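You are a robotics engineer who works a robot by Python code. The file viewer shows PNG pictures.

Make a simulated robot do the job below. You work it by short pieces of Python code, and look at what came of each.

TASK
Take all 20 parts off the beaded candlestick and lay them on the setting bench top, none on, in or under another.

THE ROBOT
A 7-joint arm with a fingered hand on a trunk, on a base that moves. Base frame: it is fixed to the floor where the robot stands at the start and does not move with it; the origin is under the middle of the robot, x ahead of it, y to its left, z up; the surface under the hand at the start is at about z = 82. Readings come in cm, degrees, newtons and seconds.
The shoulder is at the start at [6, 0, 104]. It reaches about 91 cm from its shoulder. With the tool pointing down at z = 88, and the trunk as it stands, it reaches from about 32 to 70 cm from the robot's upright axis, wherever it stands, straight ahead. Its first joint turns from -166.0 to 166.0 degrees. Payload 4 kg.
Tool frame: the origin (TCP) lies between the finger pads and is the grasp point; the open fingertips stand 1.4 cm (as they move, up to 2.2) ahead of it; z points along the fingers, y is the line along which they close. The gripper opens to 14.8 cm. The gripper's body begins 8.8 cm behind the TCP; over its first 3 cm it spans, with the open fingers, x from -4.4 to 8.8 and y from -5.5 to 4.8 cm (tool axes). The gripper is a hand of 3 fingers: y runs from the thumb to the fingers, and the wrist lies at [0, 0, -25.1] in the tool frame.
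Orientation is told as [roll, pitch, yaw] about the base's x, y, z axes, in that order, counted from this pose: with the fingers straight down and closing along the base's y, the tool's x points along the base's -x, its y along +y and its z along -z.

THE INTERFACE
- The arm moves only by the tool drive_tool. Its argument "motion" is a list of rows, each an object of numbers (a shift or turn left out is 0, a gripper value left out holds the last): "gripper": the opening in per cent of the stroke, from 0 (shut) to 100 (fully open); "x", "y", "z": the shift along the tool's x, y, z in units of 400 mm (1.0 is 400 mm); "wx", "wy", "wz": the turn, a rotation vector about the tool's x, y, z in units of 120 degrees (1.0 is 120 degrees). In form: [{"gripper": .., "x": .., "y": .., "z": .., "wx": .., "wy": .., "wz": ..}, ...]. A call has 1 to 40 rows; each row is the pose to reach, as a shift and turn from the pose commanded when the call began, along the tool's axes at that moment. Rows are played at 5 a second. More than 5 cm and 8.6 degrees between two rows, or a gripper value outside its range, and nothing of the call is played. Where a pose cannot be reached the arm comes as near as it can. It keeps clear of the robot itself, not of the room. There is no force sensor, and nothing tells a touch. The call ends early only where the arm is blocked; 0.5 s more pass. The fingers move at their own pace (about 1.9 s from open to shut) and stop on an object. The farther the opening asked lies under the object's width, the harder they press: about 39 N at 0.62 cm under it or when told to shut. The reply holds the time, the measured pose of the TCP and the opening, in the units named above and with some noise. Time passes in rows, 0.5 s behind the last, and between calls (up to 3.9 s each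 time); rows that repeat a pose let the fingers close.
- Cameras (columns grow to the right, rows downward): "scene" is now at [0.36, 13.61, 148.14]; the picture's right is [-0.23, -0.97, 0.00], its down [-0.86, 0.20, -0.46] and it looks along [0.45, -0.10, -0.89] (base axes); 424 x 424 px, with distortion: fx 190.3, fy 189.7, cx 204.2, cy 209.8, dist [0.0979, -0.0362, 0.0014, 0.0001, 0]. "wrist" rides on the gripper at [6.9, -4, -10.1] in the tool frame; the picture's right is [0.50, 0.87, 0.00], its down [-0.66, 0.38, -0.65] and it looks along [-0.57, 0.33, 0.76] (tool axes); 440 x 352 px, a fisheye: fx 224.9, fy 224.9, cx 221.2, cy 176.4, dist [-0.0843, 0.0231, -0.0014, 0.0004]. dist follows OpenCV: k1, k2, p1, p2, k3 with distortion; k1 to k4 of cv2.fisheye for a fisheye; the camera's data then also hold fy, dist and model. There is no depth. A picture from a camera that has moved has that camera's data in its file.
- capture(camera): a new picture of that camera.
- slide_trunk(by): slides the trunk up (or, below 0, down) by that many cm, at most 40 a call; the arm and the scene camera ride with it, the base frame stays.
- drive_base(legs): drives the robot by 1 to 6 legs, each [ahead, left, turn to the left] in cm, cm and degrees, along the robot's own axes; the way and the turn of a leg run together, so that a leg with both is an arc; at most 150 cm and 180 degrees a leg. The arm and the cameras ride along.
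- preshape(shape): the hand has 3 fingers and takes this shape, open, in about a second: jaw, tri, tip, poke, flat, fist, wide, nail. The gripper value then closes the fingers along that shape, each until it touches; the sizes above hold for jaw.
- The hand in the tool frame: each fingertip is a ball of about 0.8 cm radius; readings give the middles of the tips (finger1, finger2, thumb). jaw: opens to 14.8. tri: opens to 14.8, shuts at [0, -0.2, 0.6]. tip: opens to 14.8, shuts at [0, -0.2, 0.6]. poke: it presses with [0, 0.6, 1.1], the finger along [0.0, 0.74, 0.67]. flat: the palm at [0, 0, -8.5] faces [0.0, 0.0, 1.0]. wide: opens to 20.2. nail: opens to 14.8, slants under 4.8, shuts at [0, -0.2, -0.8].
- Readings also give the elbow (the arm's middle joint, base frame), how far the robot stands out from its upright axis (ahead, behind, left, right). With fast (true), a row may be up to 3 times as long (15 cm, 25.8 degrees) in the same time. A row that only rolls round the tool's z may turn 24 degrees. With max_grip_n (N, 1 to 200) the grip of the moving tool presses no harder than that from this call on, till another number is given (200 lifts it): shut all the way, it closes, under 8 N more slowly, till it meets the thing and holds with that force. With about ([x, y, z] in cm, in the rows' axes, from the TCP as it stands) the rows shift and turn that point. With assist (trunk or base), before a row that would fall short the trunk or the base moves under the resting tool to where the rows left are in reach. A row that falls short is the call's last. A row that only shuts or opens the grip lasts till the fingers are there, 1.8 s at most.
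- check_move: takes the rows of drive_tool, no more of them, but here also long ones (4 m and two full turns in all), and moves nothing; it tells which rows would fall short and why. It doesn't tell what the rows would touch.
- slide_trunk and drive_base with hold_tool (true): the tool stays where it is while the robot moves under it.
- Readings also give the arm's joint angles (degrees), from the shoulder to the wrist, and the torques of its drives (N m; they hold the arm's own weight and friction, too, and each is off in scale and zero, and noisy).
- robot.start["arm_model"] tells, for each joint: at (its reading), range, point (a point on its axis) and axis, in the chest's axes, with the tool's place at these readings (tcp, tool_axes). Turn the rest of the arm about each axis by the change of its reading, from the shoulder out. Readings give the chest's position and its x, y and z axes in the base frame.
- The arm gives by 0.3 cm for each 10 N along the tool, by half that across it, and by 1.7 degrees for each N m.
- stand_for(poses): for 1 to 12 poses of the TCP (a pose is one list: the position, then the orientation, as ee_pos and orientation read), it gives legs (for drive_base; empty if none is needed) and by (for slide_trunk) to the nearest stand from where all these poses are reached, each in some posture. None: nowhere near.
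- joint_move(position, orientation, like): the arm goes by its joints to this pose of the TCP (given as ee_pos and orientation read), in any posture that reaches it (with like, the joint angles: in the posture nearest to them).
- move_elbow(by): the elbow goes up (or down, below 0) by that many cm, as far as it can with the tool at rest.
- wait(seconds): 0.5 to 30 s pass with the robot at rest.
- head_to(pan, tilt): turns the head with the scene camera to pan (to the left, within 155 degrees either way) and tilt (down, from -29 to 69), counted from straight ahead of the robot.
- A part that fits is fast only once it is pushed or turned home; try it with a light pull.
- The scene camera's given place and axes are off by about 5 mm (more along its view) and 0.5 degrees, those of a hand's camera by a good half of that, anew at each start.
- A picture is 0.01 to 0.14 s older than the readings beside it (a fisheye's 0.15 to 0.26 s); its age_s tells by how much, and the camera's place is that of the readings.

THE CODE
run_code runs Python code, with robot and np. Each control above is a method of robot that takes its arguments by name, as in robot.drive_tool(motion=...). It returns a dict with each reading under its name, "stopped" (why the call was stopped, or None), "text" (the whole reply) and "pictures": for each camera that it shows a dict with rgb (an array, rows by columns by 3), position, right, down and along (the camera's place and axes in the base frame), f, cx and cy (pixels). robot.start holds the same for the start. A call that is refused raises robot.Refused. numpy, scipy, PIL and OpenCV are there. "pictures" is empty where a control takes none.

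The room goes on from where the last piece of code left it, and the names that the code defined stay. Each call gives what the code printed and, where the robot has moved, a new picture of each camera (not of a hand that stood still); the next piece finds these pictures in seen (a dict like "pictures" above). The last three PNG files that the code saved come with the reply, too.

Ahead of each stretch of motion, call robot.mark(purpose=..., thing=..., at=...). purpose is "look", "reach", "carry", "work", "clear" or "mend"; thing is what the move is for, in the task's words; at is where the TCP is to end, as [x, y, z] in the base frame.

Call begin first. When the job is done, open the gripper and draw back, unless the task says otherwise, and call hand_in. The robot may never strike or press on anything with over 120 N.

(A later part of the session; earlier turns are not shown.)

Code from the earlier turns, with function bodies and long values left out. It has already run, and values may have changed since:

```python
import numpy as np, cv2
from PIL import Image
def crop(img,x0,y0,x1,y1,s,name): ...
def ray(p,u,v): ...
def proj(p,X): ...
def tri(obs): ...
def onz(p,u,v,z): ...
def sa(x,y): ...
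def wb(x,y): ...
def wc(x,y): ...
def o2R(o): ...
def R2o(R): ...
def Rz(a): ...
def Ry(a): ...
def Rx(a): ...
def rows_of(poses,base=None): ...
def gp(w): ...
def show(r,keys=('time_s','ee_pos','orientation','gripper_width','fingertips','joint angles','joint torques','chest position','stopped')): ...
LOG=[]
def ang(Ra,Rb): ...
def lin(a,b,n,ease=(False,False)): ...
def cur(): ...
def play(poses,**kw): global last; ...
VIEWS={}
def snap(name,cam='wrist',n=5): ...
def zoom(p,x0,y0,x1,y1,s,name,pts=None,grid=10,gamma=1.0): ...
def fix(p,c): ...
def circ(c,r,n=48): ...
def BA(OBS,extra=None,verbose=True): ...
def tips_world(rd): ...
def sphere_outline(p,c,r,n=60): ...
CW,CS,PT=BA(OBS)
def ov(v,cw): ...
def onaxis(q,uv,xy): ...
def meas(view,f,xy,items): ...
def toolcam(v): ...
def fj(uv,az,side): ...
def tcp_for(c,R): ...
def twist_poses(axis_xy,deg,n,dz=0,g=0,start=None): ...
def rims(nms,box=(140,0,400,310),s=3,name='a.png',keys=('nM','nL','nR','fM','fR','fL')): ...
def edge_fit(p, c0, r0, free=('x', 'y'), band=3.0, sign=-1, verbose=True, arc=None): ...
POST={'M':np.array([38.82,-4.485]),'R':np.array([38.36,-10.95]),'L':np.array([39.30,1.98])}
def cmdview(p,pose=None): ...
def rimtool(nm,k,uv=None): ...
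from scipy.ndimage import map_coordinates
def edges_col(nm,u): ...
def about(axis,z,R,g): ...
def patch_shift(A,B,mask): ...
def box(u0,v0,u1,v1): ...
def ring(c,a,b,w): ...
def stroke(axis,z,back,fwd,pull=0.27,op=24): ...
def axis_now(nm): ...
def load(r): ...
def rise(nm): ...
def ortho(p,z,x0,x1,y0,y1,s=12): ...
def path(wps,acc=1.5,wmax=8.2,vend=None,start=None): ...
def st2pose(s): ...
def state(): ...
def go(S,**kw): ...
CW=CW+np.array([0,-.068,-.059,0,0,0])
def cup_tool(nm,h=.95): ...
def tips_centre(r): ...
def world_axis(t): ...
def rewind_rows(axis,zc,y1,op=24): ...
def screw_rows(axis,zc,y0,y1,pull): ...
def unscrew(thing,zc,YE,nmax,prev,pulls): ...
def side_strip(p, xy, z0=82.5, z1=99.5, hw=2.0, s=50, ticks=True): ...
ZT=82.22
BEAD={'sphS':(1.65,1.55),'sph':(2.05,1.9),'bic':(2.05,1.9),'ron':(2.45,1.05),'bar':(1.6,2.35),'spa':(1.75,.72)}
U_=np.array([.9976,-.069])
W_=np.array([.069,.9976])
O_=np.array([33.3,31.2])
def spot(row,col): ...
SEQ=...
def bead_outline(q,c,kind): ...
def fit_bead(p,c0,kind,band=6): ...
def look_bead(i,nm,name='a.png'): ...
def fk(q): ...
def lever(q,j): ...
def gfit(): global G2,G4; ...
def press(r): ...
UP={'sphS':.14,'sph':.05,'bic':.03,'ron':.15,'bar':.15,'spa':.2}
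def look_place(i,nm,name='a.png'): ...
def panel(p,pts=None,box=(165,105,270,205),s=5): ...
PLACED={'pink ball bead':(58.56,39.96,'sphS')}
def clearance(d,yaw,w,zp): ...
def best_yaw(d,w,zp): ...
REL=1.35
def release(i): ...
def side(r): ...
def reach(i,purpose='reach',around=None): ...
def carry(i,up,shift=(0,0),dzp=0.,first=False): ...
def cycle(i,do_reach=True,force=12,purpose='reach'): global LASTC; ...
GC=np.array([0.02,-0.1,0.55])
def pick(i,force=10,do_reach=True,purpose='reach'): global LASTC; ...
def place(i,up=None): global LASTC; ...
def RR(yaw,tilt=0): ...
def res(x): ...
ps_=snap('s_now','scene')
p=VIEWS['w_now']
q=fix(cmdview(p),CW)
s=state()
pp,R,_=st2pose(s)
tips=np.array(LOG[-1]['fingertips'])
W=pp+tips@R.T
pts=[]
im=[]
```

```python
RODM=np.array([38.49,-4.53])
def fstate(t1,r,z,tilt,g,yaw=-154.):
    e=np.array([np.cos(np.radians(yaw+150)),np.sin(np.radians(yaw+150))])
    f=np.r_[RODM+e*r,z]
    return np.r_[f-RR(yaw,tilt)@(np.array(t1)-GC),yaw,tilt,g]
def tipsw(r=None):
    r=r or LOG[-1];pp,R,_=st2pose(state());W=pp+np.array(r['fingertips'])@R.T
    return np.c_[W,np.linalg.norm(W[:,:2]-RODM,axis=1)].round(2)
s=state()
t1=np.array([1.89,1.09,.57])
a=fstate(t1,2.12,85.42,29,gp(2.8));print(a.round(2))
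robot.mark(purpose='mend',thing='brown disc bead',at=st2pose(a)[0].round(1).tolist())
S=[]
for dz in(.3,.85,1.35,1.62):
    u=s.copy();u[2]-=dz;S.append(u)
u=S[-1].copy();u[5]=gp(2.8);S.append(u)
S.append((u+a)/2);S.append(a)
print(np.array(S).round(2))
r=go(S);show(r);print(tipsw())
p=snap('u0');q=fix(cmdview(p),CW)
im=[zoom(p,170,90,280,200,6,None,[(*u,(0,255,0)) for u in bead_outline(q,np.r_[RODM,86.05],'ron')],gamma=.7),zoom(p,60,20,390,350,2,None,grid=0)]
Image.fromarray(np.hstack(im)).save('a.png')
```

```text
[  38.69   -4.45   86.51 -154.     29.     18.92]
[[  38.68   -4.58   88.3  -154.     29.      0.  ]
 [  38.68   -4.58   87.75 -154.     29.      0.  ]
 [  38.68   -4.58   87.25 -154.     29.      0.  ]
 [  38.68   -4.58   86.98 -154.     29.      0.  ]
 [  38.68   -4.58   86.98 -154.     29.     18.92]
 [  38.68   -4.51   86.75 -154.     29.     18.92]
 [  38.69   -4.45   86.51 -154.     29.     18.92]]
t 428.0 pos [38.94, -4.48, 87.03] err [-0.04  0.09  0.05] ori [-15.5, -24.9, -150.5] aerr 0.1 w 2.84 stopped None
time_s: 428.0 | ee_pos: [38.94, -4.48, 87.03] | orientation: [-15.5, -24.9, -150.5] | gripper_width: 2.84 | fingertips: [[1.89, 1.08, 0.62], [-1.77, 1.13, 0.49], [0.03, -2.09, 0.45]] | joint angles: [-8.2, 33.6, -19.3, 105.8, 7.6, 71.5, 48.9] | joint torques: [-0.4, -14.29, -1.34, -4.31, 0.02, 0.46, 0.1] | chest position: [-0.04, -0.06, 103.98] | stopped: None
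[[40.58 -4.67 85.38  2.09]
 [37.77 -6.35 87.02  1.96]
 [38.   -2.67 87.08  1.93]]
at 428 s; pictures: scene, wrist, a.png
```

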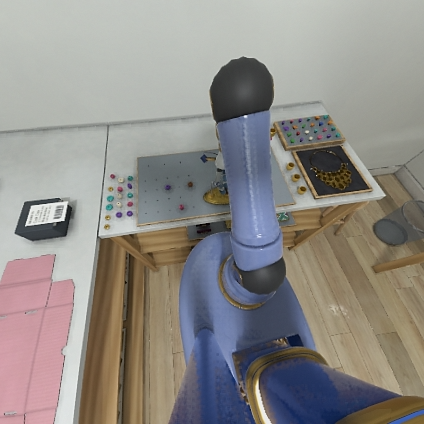

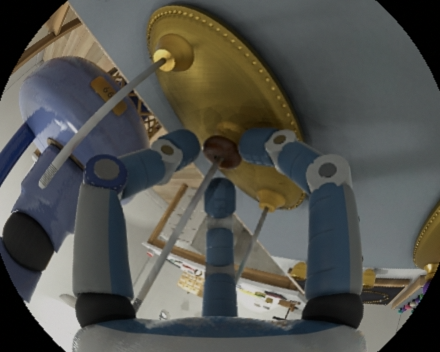

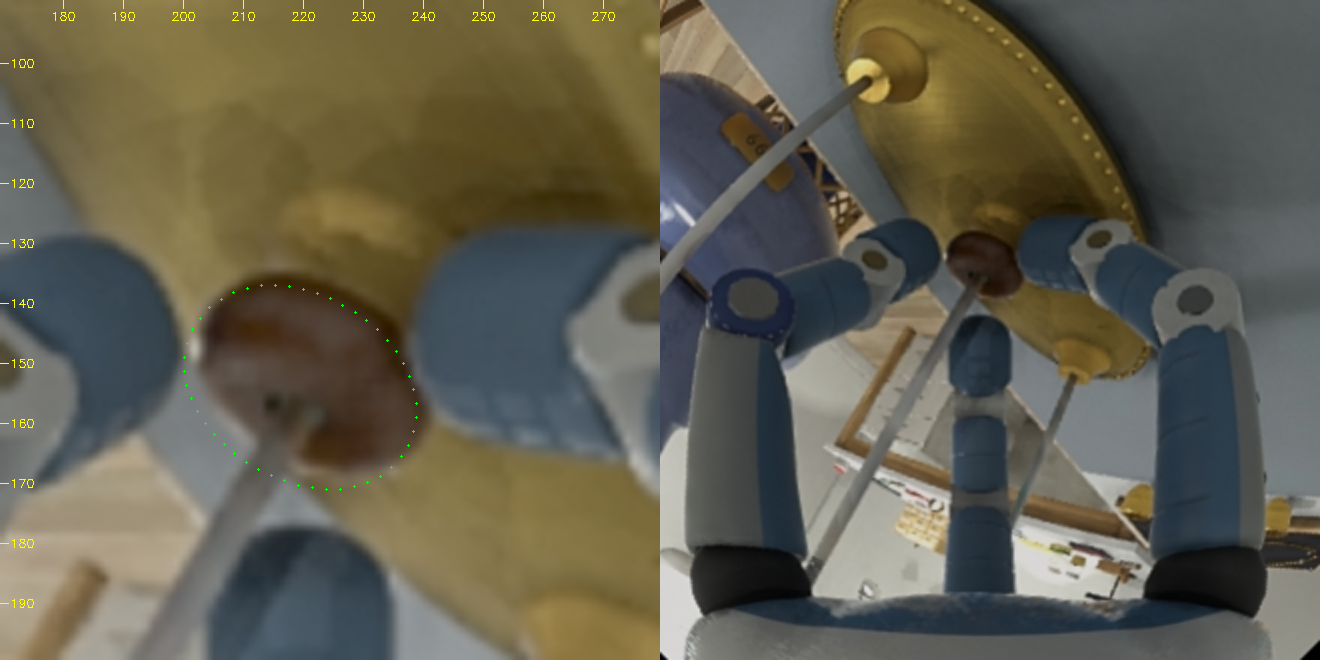

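```python
p=VIEWS['u0'];q=fix(cmdview(p),CW)
pts=[]
for k,xy,top in(('M',RODM,96.7),('L',POST['L'],94.05),('R',POST['R'],94.05)):
    for z in np.r_[np.arange(85.55,top,1.),top]: pts.append((*proj(q,[*xy,z])[0],(255,0,0)))
    pts+=[(*u,(0,255,0)) for u in proj(q,circ(np.r_[xy,85.55],.75,16))]
zoom(p,30,30,310,320,4,'a.png',pts,gamma=.8,grid=20)
for z in(85.8,85.9,86.05):
    c,_=fit_bead(p,[*RODM,z],'ron');print(z,c.round(2))
for k in LOG:
    if k.get('fingertips') and 1.8<k['gripper_width']<2.35 and abs(k['orientation'][0])<3: print(k['time_s'],k['ee_pos'],k['gripper_width'],np.linalg.norm(np.array(k['fingertips'])[:,:2],axis=1).round(2))
```

```text
85.8 [38.51 -4.57 85.8 ]
85.9 [38.63 -4.51 85.9 ]
86.05 [38.75 -4.45 86.05]
63.0 [38.39, -4.38, 98.34] 2.3 [1.93 1.71 1.98]
87.9 [37.92, -10.82, 95.44] 2.21 [2.09 1.55 1.89]
162.5 [38.5, 2.03, 95.53] 2.3 [1.75 1.77 2.01]
212.8 [38.61, -4.51, 93.83] 1.85 [1.45 1.47 1.81]
213.9 [38.79, -4.5, 95.27] 1.82 [1.38 1.4  1.71]
215.3 [38.74, -4.56, 98.46] 1.81 [1.49 1.52 1.71]
218.9 [55.98, 32.94, 83.57] 1.86 [1.5  1.58 1.56]
226.2 [38.66, -4.61, 92.59] 2.24 [1.75 1.76 1.89]
227.3 [38.41, -4.41, 93.87] 2.24 [1.61 1.76 1.77]
232.0 [56.04, 36.73, 83.53] 2.2 [1.72 1.78 1.77]
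252.0 [38.86, 2.15, 93.13] 1.82 [1.61 1.59 1.73]
252.9 [38.77, 2.09, 94.26] 1.81 [1.61 1.59 1.7 ]
261.6 [44.1, 24.5, 84.64] 1.84 [1.83 1.42 1.96]
287.7 [38.57, -4.49, 87.96] 1.9 [1.43 1.45 1.69]
290.8 [38.43, -4.53, 99.09] 1.85 [1.58 1.49 1.82]
313.1 [38.93, 2.05, 89.13] 2.18 [1.71 1.91 1.79]
315.2 [39.07, 2.16, 95.74] 2.22 [1.71 1.91 1.79]
318.7 [47.94, 41.24, 83.5] 2.15 [1.71 1.9  1.8 ]
352.5 [38.14, -11.05, 89.17] 1.92 [1.81 1.8  1.83]
354.5 [38.15, -10.89, 95.92] 2.02 [1.79 1.83 1.83]
358.6 [43.96, 41.54, 83.56] 1.93 [1.79 1.79 1.83]
at 428 s; pictures: a.png
```

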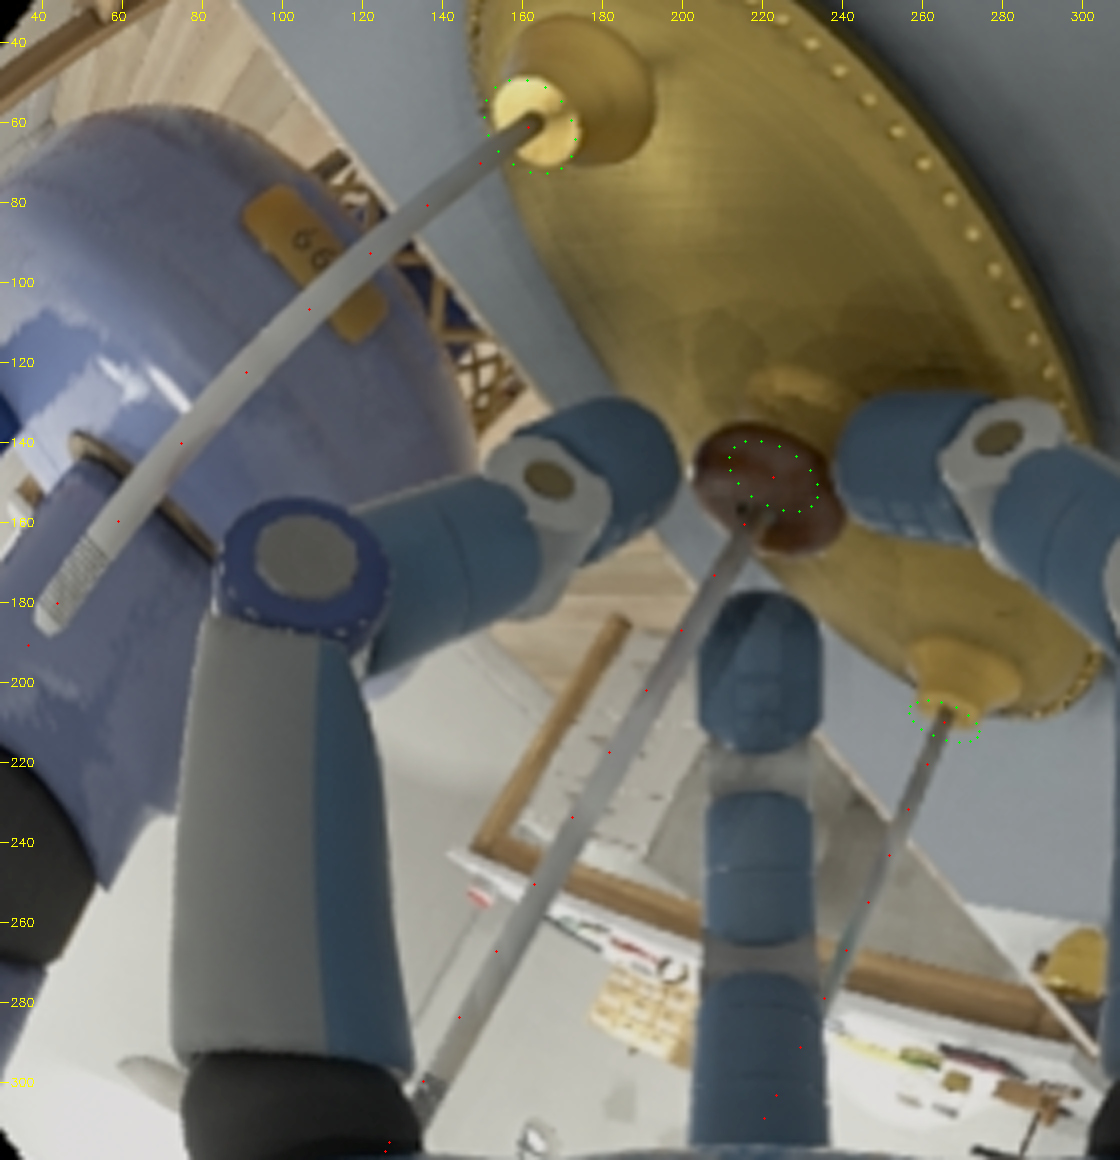

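```python
t1=np.array([1.89,1.08,.60]);g=gp(2.8)
S=[fstate(t1,r_,z_,29,g) for r_,z_ in((1.9,85.33),(1.72,85.32),(1.62,85.42),(1.54,85.62),(1.5,85.95),(1.5,86.4),(1.5,86.85),(1.5,87.15))]
robot.mark(purpose='carry',thing='brown disc bead',at=st2pose(S[-1])[0].round(1).tolist())
r=go(S,max_grip_n=12);show(r);print(tipsw())
def look(name,zs):
    p=snap(name);q=fix(cmdview(p),CW)
    def sc(z):
        im=np.log(cv2.GaussianBlur(p['rgb'].astype(np.float32),(0,0),.7)+10);im=im-.6*im.mean(2,keepdims=True)
        U=bead_outline(q,np.r_[RODM,z],'ron');T=np.roll(U,-1,0)-np.roll(U,1,0);N=np.stack([T[:,1],-T[:,0]],1);N/=np.linalg.norm(N,axis=1)[:,None]
        g_=np.stack([map_coordinates(im[...,k],[(U+N*.7)[:,1],(U+N*.7)[:,0]],order=1)-map_coordinates(im[...,k],[(U-N*1.5)[:,1],(U-N*1.5)[:,0]],order=1) for k in range(3)],1)
        return np.sqrt(np.linalg.norm(g_,axis=1)).mean()
    z=max(zs,key=sc);print('disc z',round(z,2))
    im=[zoom(p,165,105,275,215,6,None,[(*u,(0,255,0)) for u in bead_outline(q,np.r_[RODM,z],'ron')],gamma=.7),zoom(p,60,20,390,350,2,None,grid=0)]
    Image.fromarray(np.hstack(im)).save('a.png');return z
look('u1',np.arange(85.8,89,.05))
```

```text
t 430.0 pos [38.52, -4.58, 88.79] err [ 0.14 -0.05  0.06] ori [-15.4, -24.8, -150.6] aerr 0.09 w 2.93 stopped None
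time_s: 430.0 | ee_pos: [38.52, -4.58, 88.79] | orientation: [-15.4, -24.8, -150.6] | gripper_width: 2.93 | fingertips: [[2.1, 1.07, 0.6], [-1.89, 1.08, 0.65], [0.03, -2.13, 0.59]] | joint angles: [-8.6, 30.9, -19.7, 106.5, 6.9, 73.1, 49.2] | joint torques: [-0.35, -13.11, -1.54, -3.31, -0.11, 1.33, 0.09] | chest position: [-0.01, -0.06, 103.98] | stopped: None
[[40.15 -4.53 87.06  1.66]
 [36.97 -6.32 88.69  2.34]
 [37.31 -2.59 88.72  2.27]]
disc z 87.85
at 430 s; pictures: scene, wrist, a.png
```

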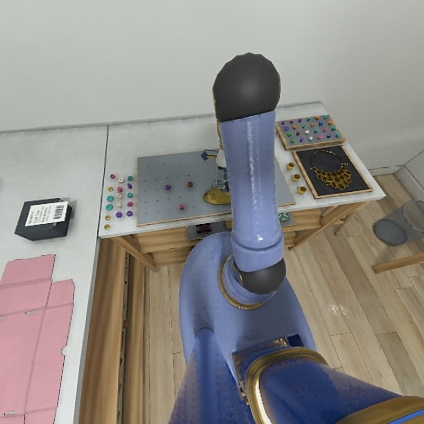

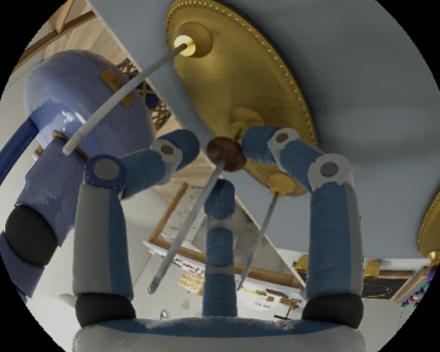

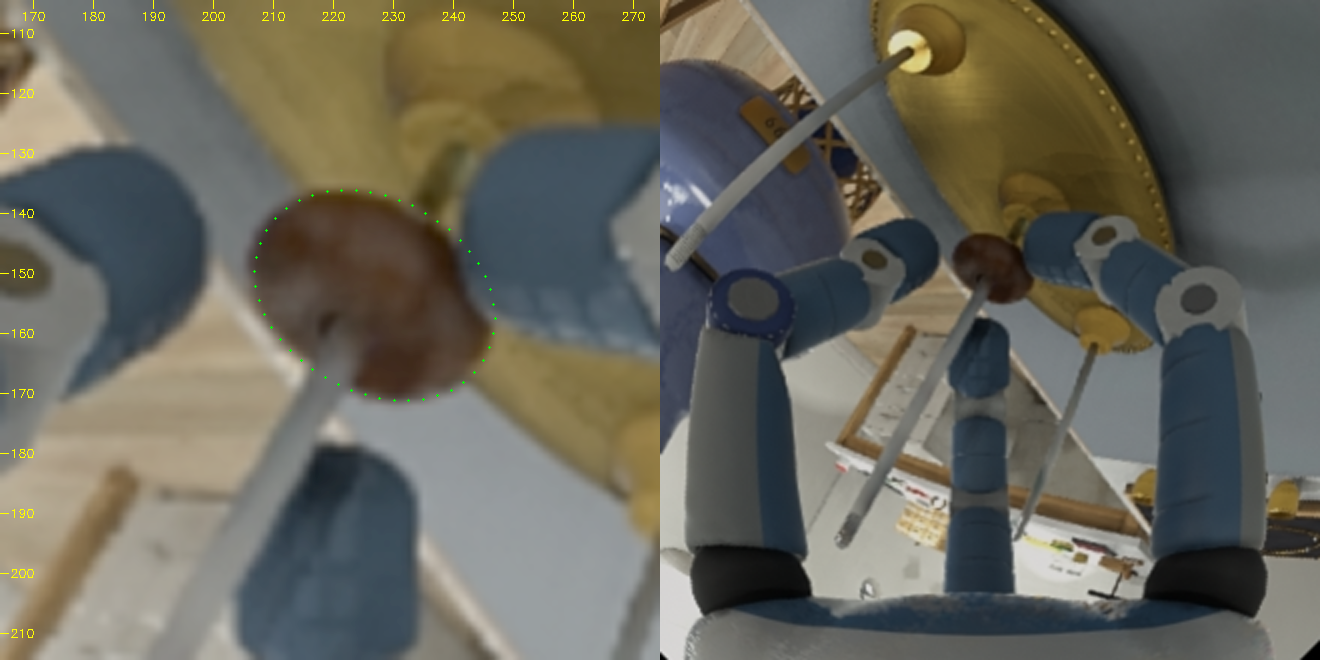

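```python
g=gp(2.8)
u=np.linspace(0,1,10)[1:];e=.5*u+.5*(3*u**2-2*u**3)
S=[fstate(t1,1.5+.12*k,87.15+1.05*k,29*(1-k),g) for k in e]
print(np.array(S).round(2))
robot.mark(purpose='carry',thing='brown disc bead',at=st2pose(S[-1])[0].round(1).tolist())
r=go(S);show(r);print(tipsw());print(side(r),press(r))
look('u2',np.arange(87.5,90,.05))
```

```text
[[  38.06   -4.41   88.27 -154.     26.89   18.92]
 [  38.02   -4.41   88.28 -154.     23.95   18.92]
 [  37.98   -4.41   88.28 -154.     20.41   18.92]
 [  37.94   -4.4    88.28 -154.     16.51   18.92]
 [  37.92   -4.4    88.27 -154.     12.49   18.92]
 [  37.9    -4.4    88.27 -154.      8.59   18.92]
 [  37.9    -4.4    88.26 -154.      5.05   18.92]
 [  37.9    -4.4    88.25 -154.      2.11   18.92]
 [  37.91   -4.4    88.25 -154.      0.     18.92]]
t 432.2 pos [37.98, -4.56, 88.88] err [ 0.05 -0.06  0.08] ori [-0.1, 0.1, -154.0] aerr 0.14 w 2.82 stopped None
time_s: 432.2 | ee_pos: [37.98, -4.56, 88.88] | orientation: [-0.1, 0.1, -154.0] | gripper_width: 2.82 | fingertips: [[1.95, 1.09, 0.72], [-1.89, 1.08, 0.65], [0.03, -2.13, 0.59]] | joint angles: [-11.8, 9.8, -21.3, 131.7, 5.8, 39.3, 50.4] | joint torques: [0.15, -8.83, -0.45, -2.81, -0.09, 1.16, 0.05] | chest position: [-0.0, -0.06, 103.98] | stopped: None
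[[40.16 -4.63 88.08  1.68]
 [36.71 -6.3  88.15  2.51]
 [37.03 -2.57 88.21  2.44]]
[-4.91028413  0.13659987] (np.float64(-0.3), np.float64(7.0))
disc z 88.8
at 432 s; pictures: scene, wrist, a.png
```

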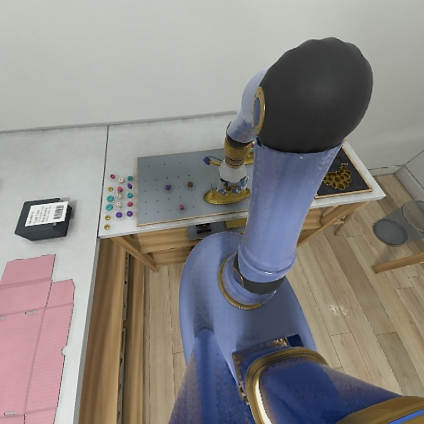

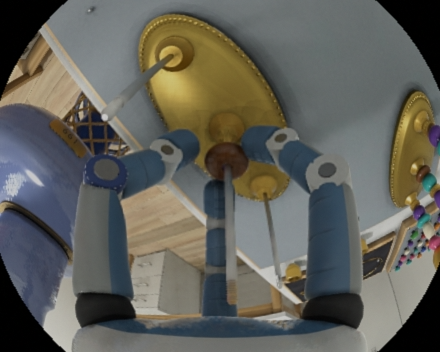

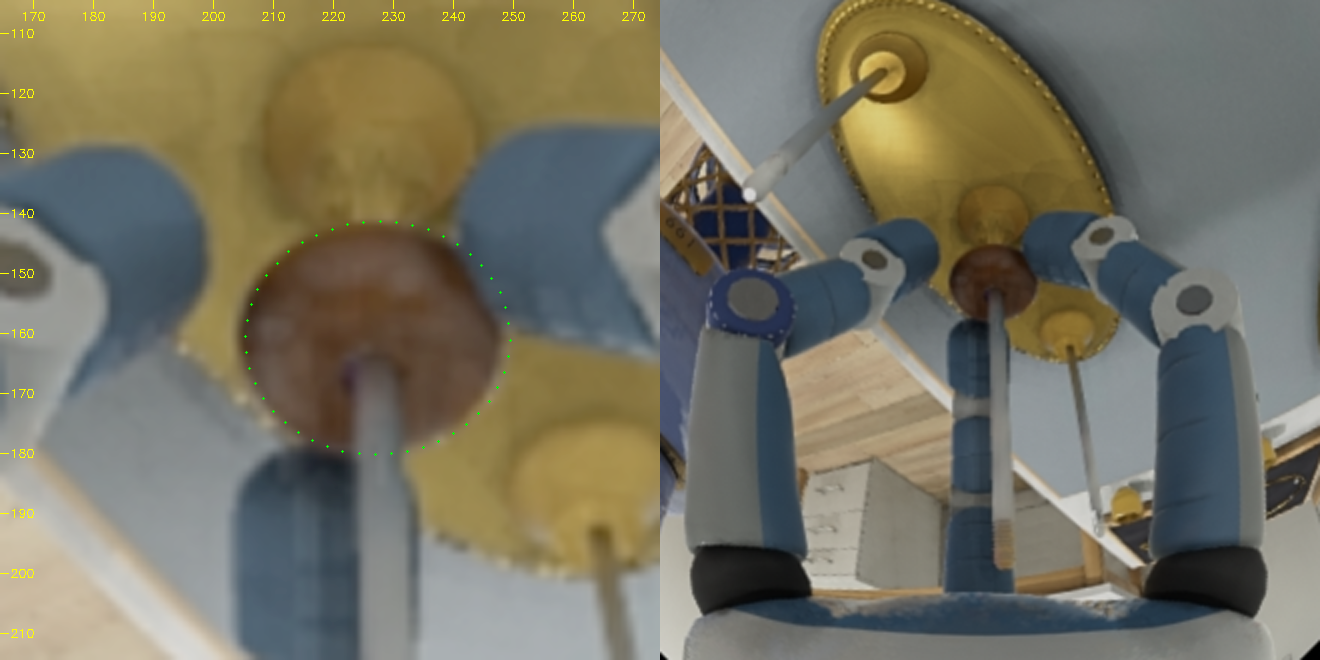

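```python
s=state();c0=np.array([38.47,-4.47])
S=[]
for f,g in((.3,gp(2.4)),(.68,gp(2.0)),(1,0),(1,0)):
    u=s.copy();u[:2]=s[:2]+(c0-s[:2])*f;u[5]=g;S.append(u)
robot.mark(purpose='reach',thing='brown disc bead',at=st2pose(S[-1])[0].round(1).tolist())
r=go(S,max_grip_n=10);show(r);print(tipsw());print(side(r),press(r))
look('u3',np.arange(87.5,90,.05))
Image.fromarray(np.hstack([zoom(VIEWS[k],165,105,275,215,4,None,gamma=.7) for k in('u3',)+tuple('g%d'%i for i in range(len(SEQ)) if SEQ[i][2]=='ron' and 'g%d'%i in VIEWS)])).save('b.png')
```

```text
t 433.2 pos [38.31, -4.69, 88.85] err [-0.19 -0.12  0.05] ori [-0.1, -0.2, -153.9] aerr 0.24 w 2.68 stopped None
time_s: 433.2 | ee_pos: [38.31, -4.69, 88.85] | orientation: [-0.1, -0.2, -153.9] | gripper_width: 2.68 | fingertips: [[1.63, 1.07, 0.55], [-1.52, 0.62, 0.5], [-0.02, -1.78, 0.4]] | joint angles: [-11.5, 10.6, -21.2, 130.6, 6.1, 39.9, 50.0] | joint torques: [-0.1, -9.43, -0.64, -4.81, 0.13, -0.29, 0.08] | chest position: [-0.05, -0.05, 103.98] | stopped: None
[[40.43 -4.82 88.25  1.96]
 [37.4  -5.79 88.3   1.67]
 [37.7  -2.98 88.4   1.74]]
[1.02961056 0.20784648] (np.float64(-1.5), np.float64(-1.5))
disc z 88.9
at 433 s; pictures: scene, wrist, a.png, b.png
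```

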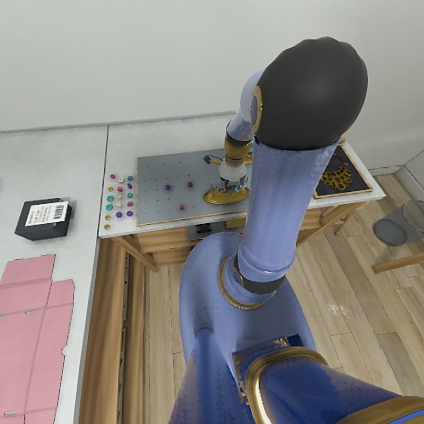

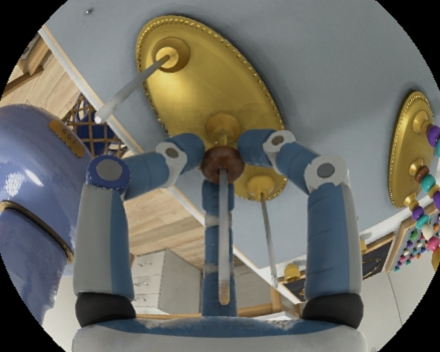

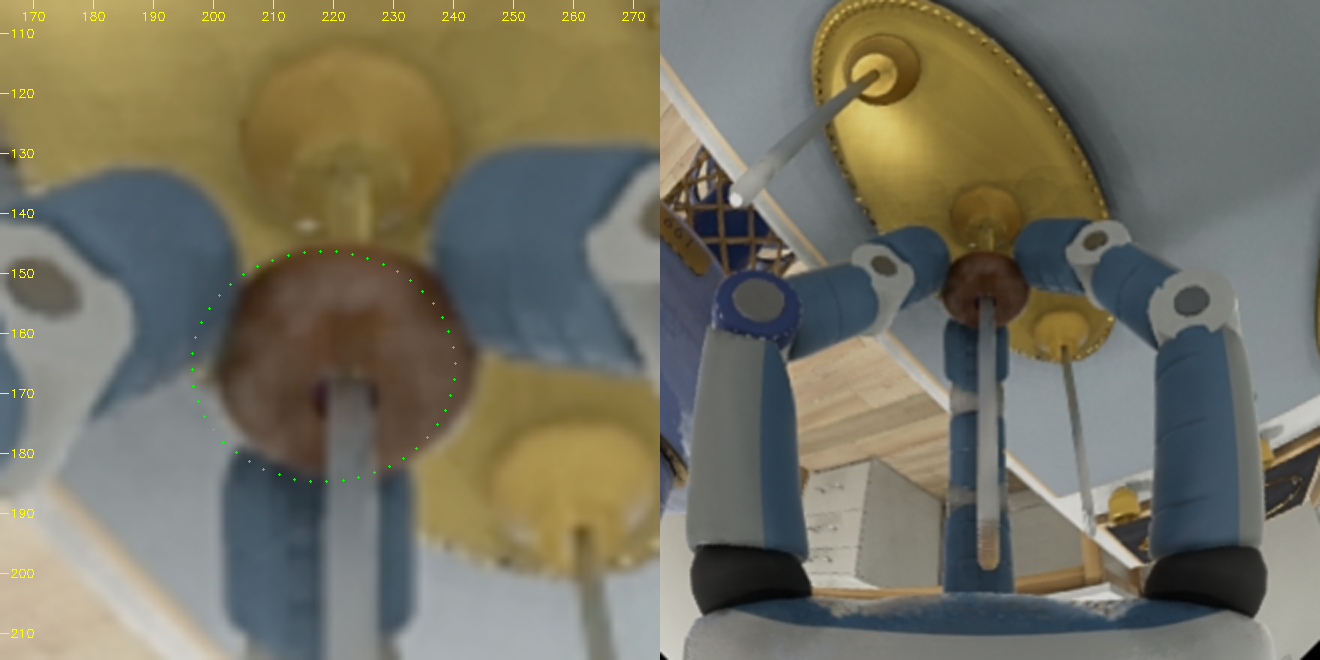

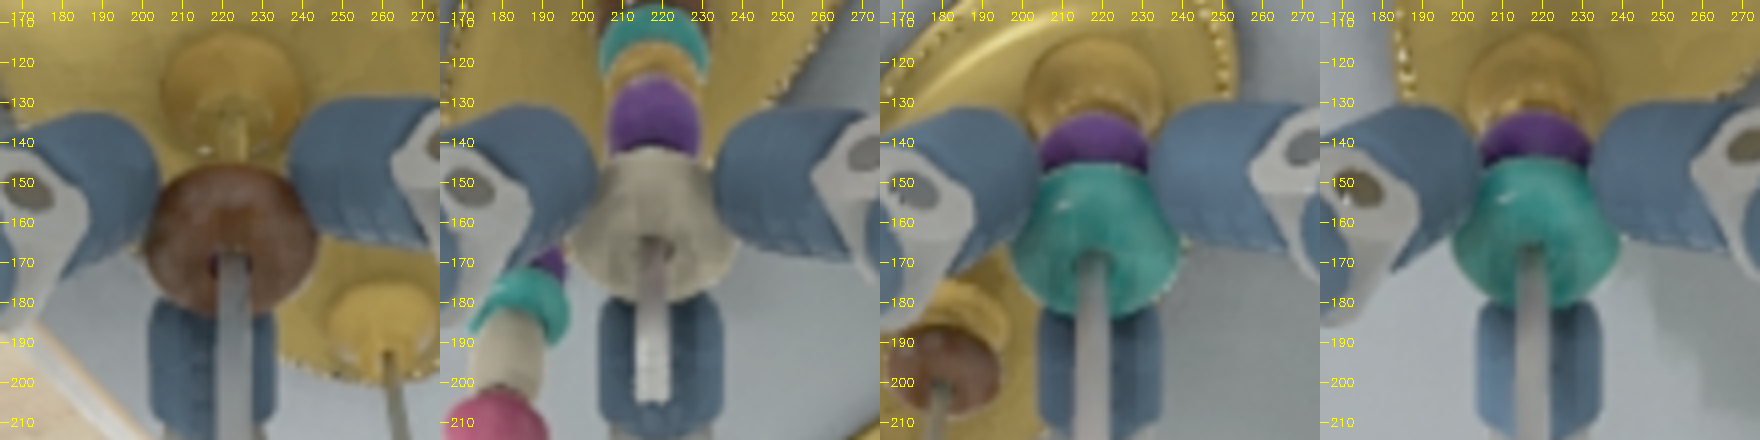

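```python
r=robot.capture(camera='wrist');print({k:v for k,v in r.items() if k not in('pictures','text')})
look('u4',np.arange(87.5,90,.05))
for sp in((0,'A'),(0.05,'A'),(0.1,'A'),(0,'B')):
    d=spot(*sp);print(sp,d.round(2),best_yaw(d,2.45+REL,ZT+.78),[round(clearance(d,y,2.45+REL,ZT+.78),2) for y in range(-170,-40,10)])
d=(spot(0,'A')*.65+spot(0,'B')*.35);print(d,[round(clearance(d,y,2.45+REL,ZT+.78),2) for y in range(-170,-40,10)])
print(O_,U_,W_,REL)
sc=fix(VIEWS['s_now'],CS)
zoom(sc,90,160,150,250,10,'b.png',[(*proj(sc,[*spot(0,c),ZT])[0],(255,0,0)) for c in'ABC'])
```

```text
{'stopped': None, 'taken': ''}
disc z 88.9
(0, 'A') [34.82 34.3 ] (np.float64(-73.0), np.float64(0.7321340314304101)) [np.float64(-0.48), np.float64(-0.67), np.float64(-0.65), np.float64(-0.44), np.float64(-0.21), np.float64(-0.22), np.float64(-0.16), np.float64(-0.01), np.float64(0.22), np.float64(0.51), np.float64(0.56), np.float64(-0.01), np.float64(-0.48)]
(0.05, 'A') [35.03 34.29] (np.float64(-76.0), np.float64(0.6355704371675266)) [np.float64(-0.58), np.float64(-0.88), np.float64(-0.85), np.float64(-0.54), np.float64(-0.21), np.float64(-0.22), np.float64(-0.16), np.float64(-0.01), np.float64(0.22), np.float64(0.51), np.float64(0.43), np.float64(-0.14), np.float64(-0.58)]
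(0.1, 'A') [35.24 34.27] (np.float64(-76.0), np.float64(0.6317769883750783)) [np.float64(-0.74), np.float64(-0.91), np.float64(-0.91), np.float64(-0.67), np.float64(-0.21), np.float64(-0.22), np.float64(-0.16), np.float64(-0.01), np.float64(0.22), np.float64(0.51), np.float64(0.3), np.float64(-0.25), np.float64(-0.74)]
(0, 'B') [35.09 38.19] (np.float64(-112.0), np.float64(0.9572784461520956)) [np.float64(-0.51), np.float64(-0.78), np.float64(-0.79), np.float64(-0.53), np.float64(-0.07), np.float64(0.5), np.float64(0.94), np.float64(0.49), np.float64(0.09), np.float64(-0.18), np.float64(-0.28), np.float64(-0.21), np.float64(-0.51)]
[34.911865 35.664344] [np.float64(-0.57), np.float64(-0.38), np.float64(0.06), np.float64(-0.02), np.float64(-0.33), np.float64(-0.36), np.float64(-0.12), np.float64(0.33), np.float64(0.88), np.float64(0.3), np.float64(-0.2), np.float64(-0.52), np.float64(-0.57)]
[33.3 31.2] [ 0.9976 -0.069 ] [0.069  0.9976] 1.35
at 433 s; pictures: a.png, b.png
```

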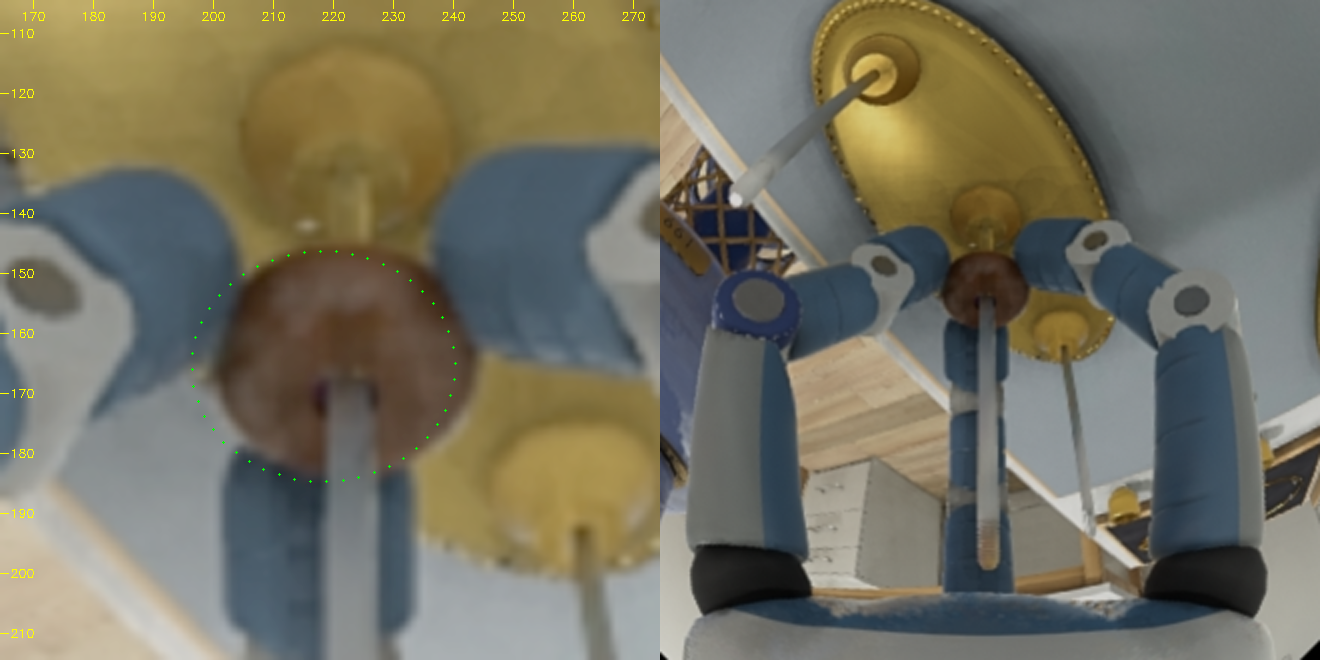

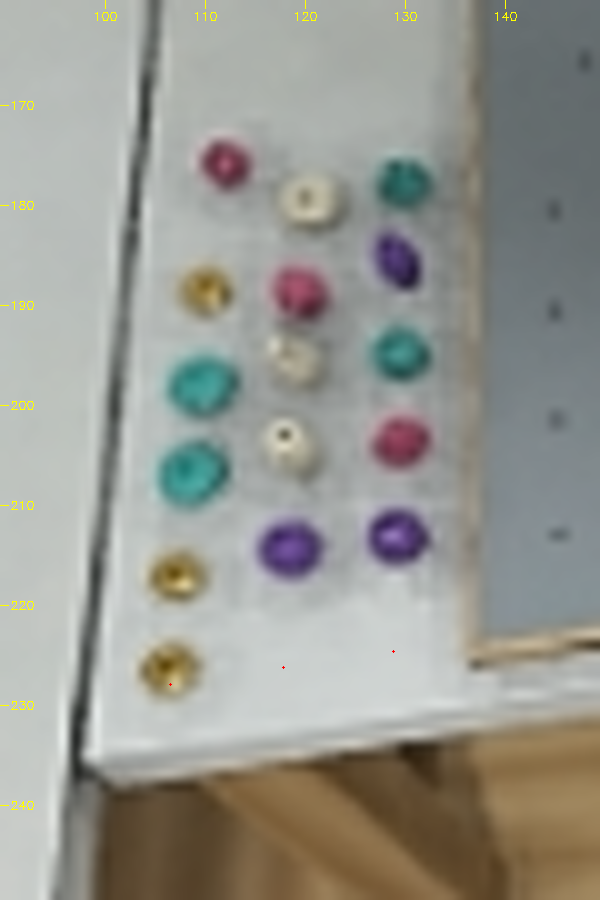

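```python
s=state();xy=s[:2]+[-.04,-.02]
robot.mark(purpose='carry',thing='brown disc bead',at=[*spot(0,'B').round(1),83.6])
ps,S=path([([*xy,s[2]+.3],s[3],0,0,.4,0),([*xy,97.9],s[3],0,0,1.0,0)],vend=.5,acc=.5)
r=go(S);show(r);print(side(r),press(r))
p=snap('u5');Image.fromarray(np.hstack([zoom(p,165,105,275,215,6,None,gamma=.7),zoom(p,60,20,390,350,2,None,grid=0)])).save('a.png')
```

```text
t 435.9 pos [38.26, -4.46, 98.55] err [-0.2   0.13  0.1 ] ori [-0.1, 0.0, -154.0] aerr 0.1 w 2.72 stopped None
time_s: 435.9 | ee_pos: [38.26, -4.46, 98.55] | orientation: [-0.1, 0.0, -154.0] | gripper_width: 2.72 | fingertips: [[1.76, 0.94, 0.52], [-1.52, 0.82, 0.45], [-0.02, -1.78, 0.4]] | joint angles: [-13.1, -0.6, -21.1, 122.7, -0.1, 57.9, 56.1] | joint torques: [-0.05, -6.5, -0.26, -5.89, 0.14, -0.06, 0.04] | chest position: [-0.05, -0.05, 103.98] | stopped: None
[0.09108161 0.36722127] (np.float64(1.5), np.float64(-0.6))
at 436 s; pictures: scene, wrist, a.png
```

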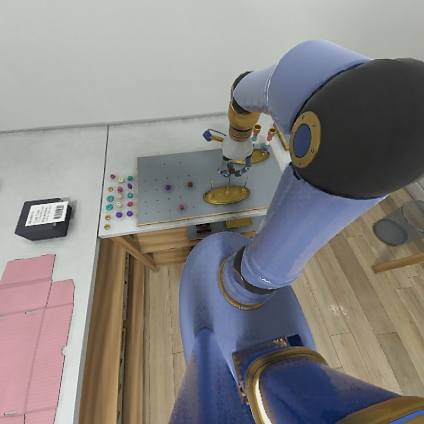

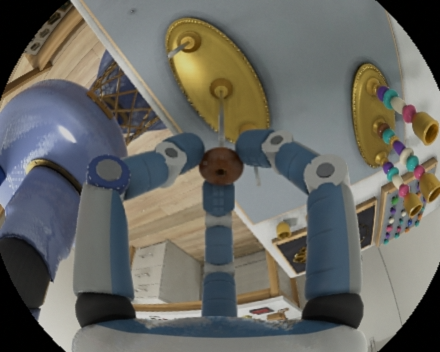

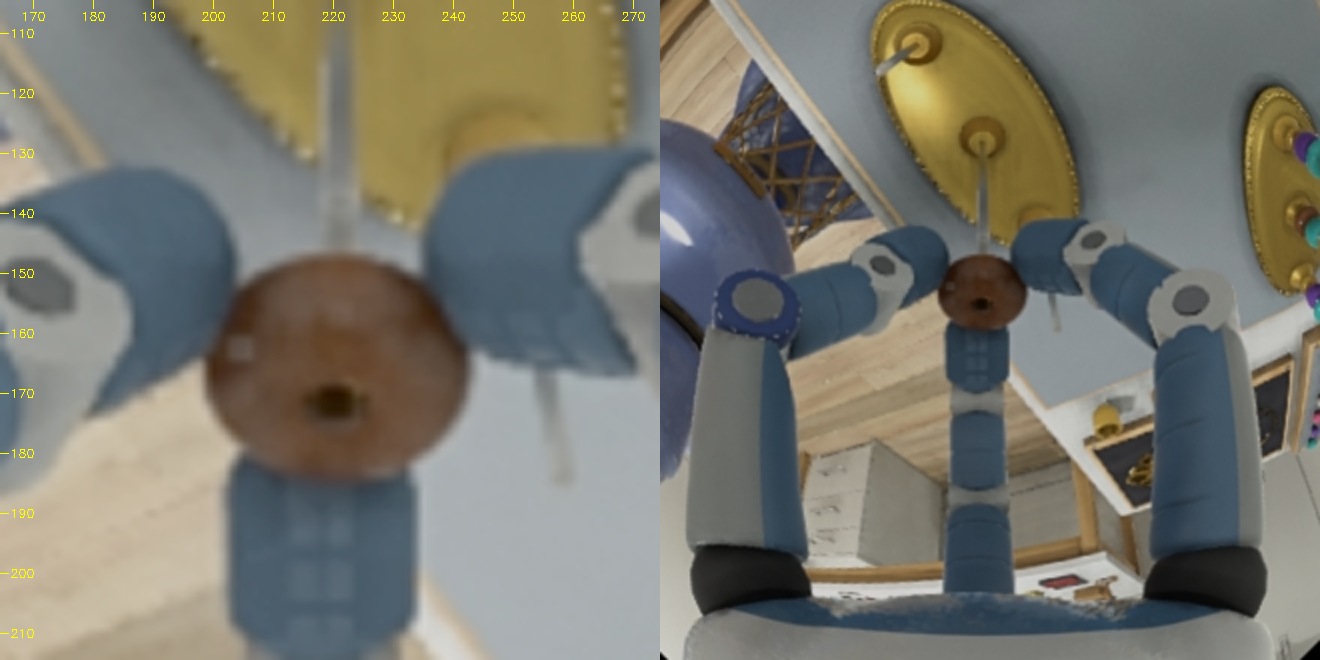

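```python
print(place(16))
```

```text
t 439.8 pos [35.19, 38.13, 83.67] err [ 0.02 -0.01  0.12] ori [0.0, -0.1, -112.3] aerr 0.32 w 0.01 stopped None
  yaw -112.0 clear 0.96 rows 17 press (np.float64(0.5), np.float64(-1.0)) tips [[0.66, 0.39, 0.64], [-0.62, 0.44, 0.77], [0.01, -0.8, 0.71]]
LOST
False
at 440 s; pictures: scene, wrist, place.png
```

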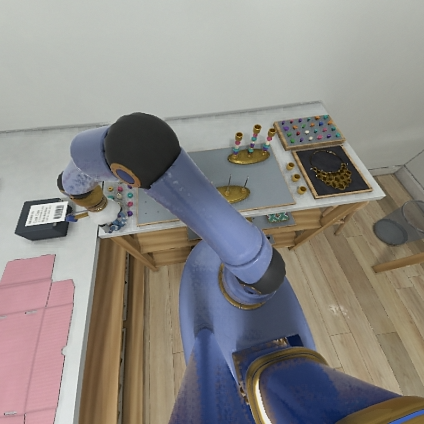

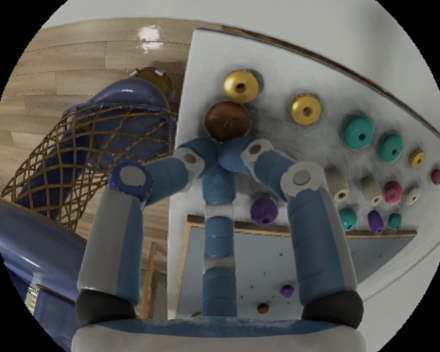

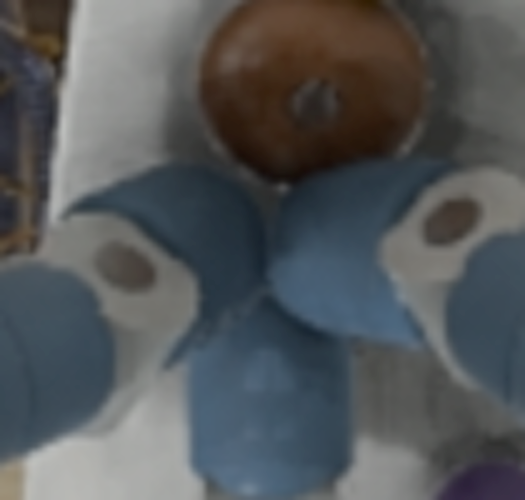

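```python
p=snap('v0');q=fix(cmdview(p),CW)
c1,_=fit_bead(p,onz(q,228,121,ZT+.52),'ron');c2,_=fit_bead(p,onz(q,241,86,ZT+.36),'spa');c3,_=fit_bead(p,onz(q,306,109,ZT+.36),'spa')
print(c1.round(2),c2.round(2),c3.round(2),'gap',np.linalg.norm(c1[:2]-c2[:2])-1.225-.875)
print(PLACED['R gold spacer'],PLACED['L gold spacer'])
pts=[(*u,(0,255,0)) for c,k in((c1,'ron'),(c2,'spa'),(c3,'spa')) for u in bead_outline(q,c,k)[::2]]
zoom(p,165,20,335,190,6,'a.png',pts,gamma=.7)
Image.fromarray(cv2.resize(p['rgb'],None,fx=3,fy=3,interpolation=cv2.INTER_CUBIC)).save('b.png')
print(onz(q,195,30,ZT),onz(q,178,120,ZT),onz(q,170,200,ZT))
pp,R,_=st2pose(state());print((pp+np.array(LOG[-1]['fingertips'])@R.T).round(2))
```

```text
[35.28 40.54 82.74] [35.63 42.6  82.58] [39.42 42.07 82.58] gap -0.010478523680605978
(np.float64(35.731073599999995), np.float64(42.160716), 'spa') (np.float64(39.605799999999995), np.float64(41.7741), 'spa')
[33.01 45.28 82.22] [32.58 40.04 82.22] [32.11 33.34 82.22]
[[35.78 38.6  82.91]
 [35.35 37.4  82.78]
 [34.43 38.45 82.84]]
at 440 s; pictures: a.png, b.png
```

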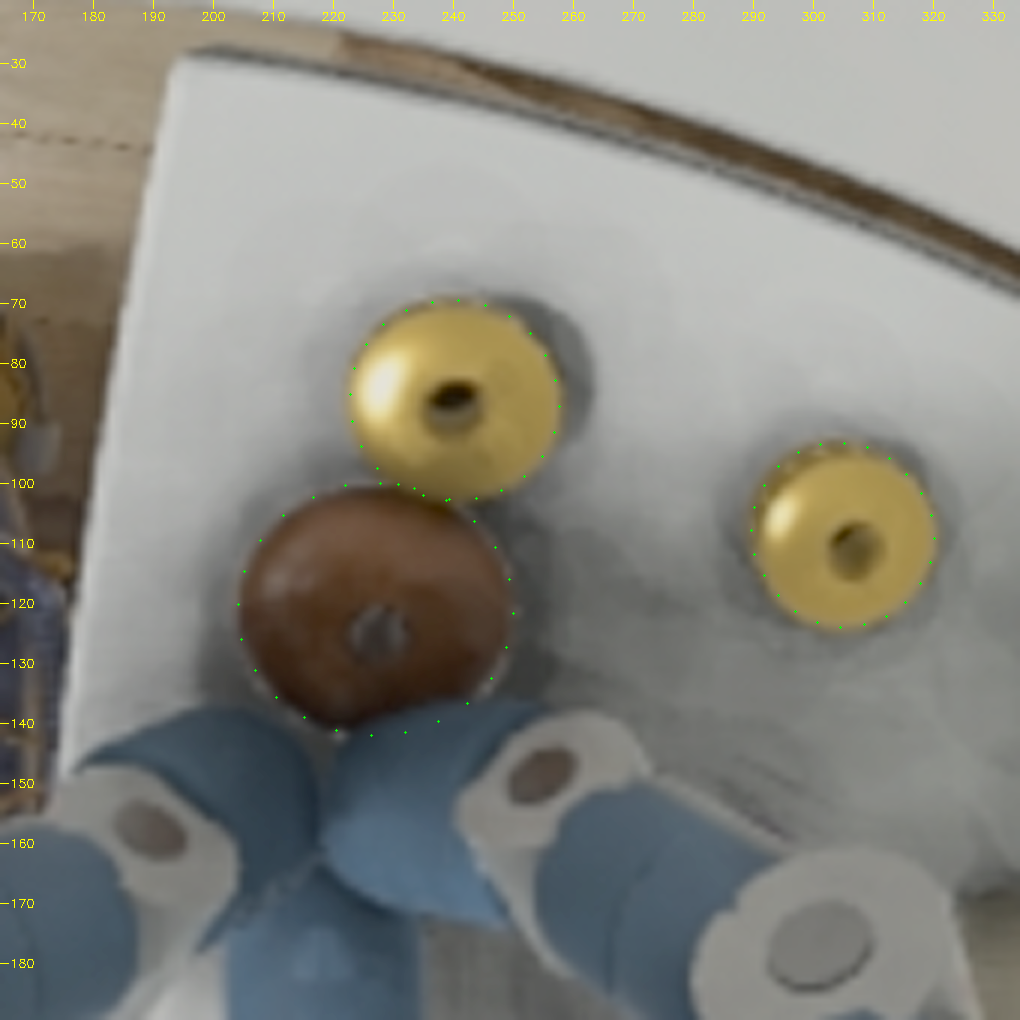

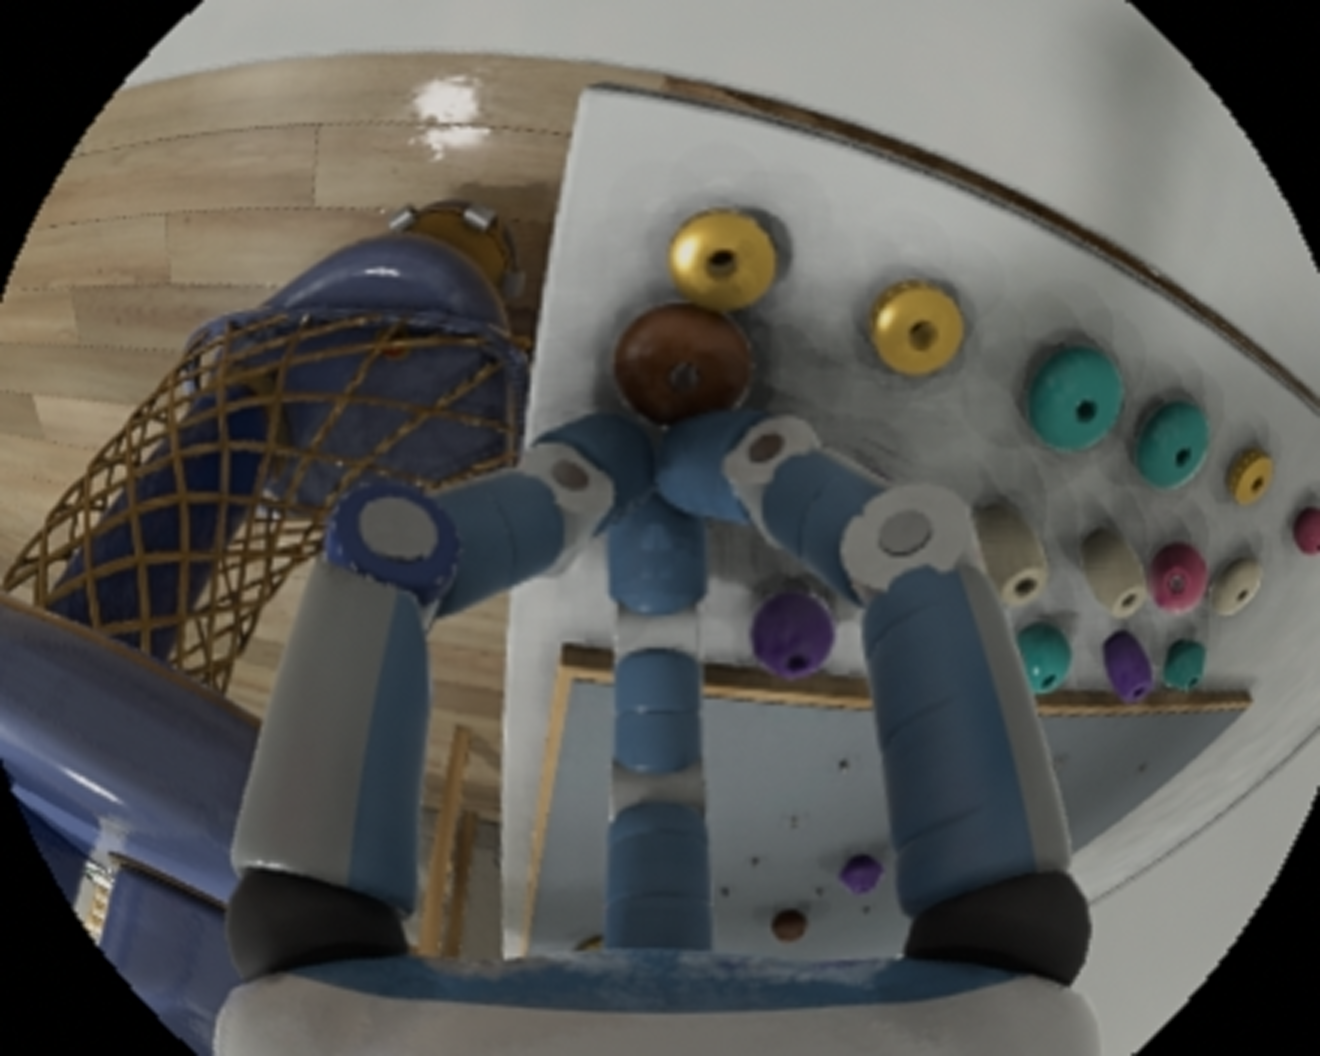

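```python
PLACED['R gold spacer']=(*c2[:2],'spa');PLACED['L gold spacer']=(*c3[:2],'spa')
D0=c1[:2].copy();D1=np.array([35.1,38.5])
for y in(-133,-130,-127,-124,-121):
    print(y,[round(clearance(D0+(D1-D0)*f,y,w,ZT+.85),2) for f,w in((0,3.4),(0,2.4),(.5,2.4),(1,2.4),(1,3.3))])
s=state();print(s)
Y=-127.
ps,S=path([([s[0],s[1]-.15,s[2]+1.0],s[3],0,0,.6,.4),([s[0],s[1],ZT+2.9],s[3]-3,0,gp(1.0),1.2,.9),([*D0,ZT+2.9],Y,0,gp(3.4),1.2,.9),([*D0,ZT+1.9],Y,0,gp(3.4),.7,0),([*D0,ZT+.87],Y,0,gp(3.4),.5,0)],vend=.2)
print(S.round(2))
print(min(np.min([np.hypot(max(np.linalg.norm(u[:2]+(.72+u[5]*.074)*np.array([np.cos(np.radians(u[3]+a)),np.sin(np.radians(u[3]+a))])-D0)-.7,0),u[2]-(ZT+.525))-1.325 for a in(30,150,270)]) for u in S[1:]))
```

```text
-133 [np.float64(0.19), np.float64(0.18), np.float64(0.83), np.float64(0.27), np.float64(0.09)]
-130 [np.float64(0.18), np.float64(0.26), np.float64(0.93), np.float64(0.39), np.float64(0.24)]
-127 [np.float64(0.19), np.float64(0.2), np.float64(0.96), np.float64(0.52), np.float64(0.4)]
-124 [np.float64(0.21), np.float64(0.11), np.float64(0.86), np.float64(0.65), np.float64(0.55)]
-121 [np.float64(0.24), np.float64(0.02), np.float64(0.76), np.float64(0.78), np.float64(0.72)]
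[  35.08678   38.19326   83.      -112.         0.         0.     ]
[[  35.09   38.11   83.55 -112.      0.      0.  ]
 [  35.09   38.09   84.33 -112.88    0.      1.99]
 [  35.14   38.8    85.1  -118.03    0.     10.8 ]
 [  35.23   39.94   85.12 -123.92    0.     18.8 ]
 [  35.28   40.54   84.63 -127.      0.     22.97]
 [  35.28   40.54   84.02 -127.      0.     22.97]
 [  35.28   40.54   83.54 -127.      0.     22.97]
 [  35.28   40.54   83.09 -127.      0.     22.97]]
0.4292591028693524
at 440 s; pictures: none, as the robot has not moved
```

```python
robot.mark(purpose='mend',thing='brown disc bead',at=[*D0.round(1),83.6])
r=go(S,max_grip_n=5);show(r);print(press(r))
p=snap('v1');c,q=fit_bead(p,[*D0,ZT+.525],'ron');print(c.round(2),(c[:2]-state()[:2]).round(2))
Image.fromarray(np.hstack([zoom(p,155,80,285,210,5,None,[(*u,(0,255,0)) for u in bead_outline(q,c,'ron')[::2]],gamma=.7),zoom(p,60,20,385,345,2,None,grid=0)])).save('a.png')
```

```text
t 441.8 pos [35.39, 40.52, 83.64] err [0.04 0.06 0.  ] ori [0.0, -0.2, -127.2] aerr 0.28 w 3.44 stopped None
time_s: 441.8 | ee_pos: [35.39, 40.52, 83.64] | orientation: [0.0, -0.2, -127.2] | gripper_width: 3.44 | fingertips: [[2.08, 1.24, 0.58], [-2.11, 1.24, 0.72], [0.01, -2.55, 0.66]] | joint angles: [-53.7, 38.6, 0.3, 94.3, -0.2, 47.3, 91.2] | joint torques: [0.02, -16.69, -0.22, -5.07, 0.06, -0.12, 0.07] | chest position: [-0.04, -0.04, 103.97] | stopped: None
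(np.float64(0.9), np.float64(-0.1))
[35.24 40.56 82.74] [-0.04  0.02]
at 442 s; pictures: scene, wrist, a.png
```

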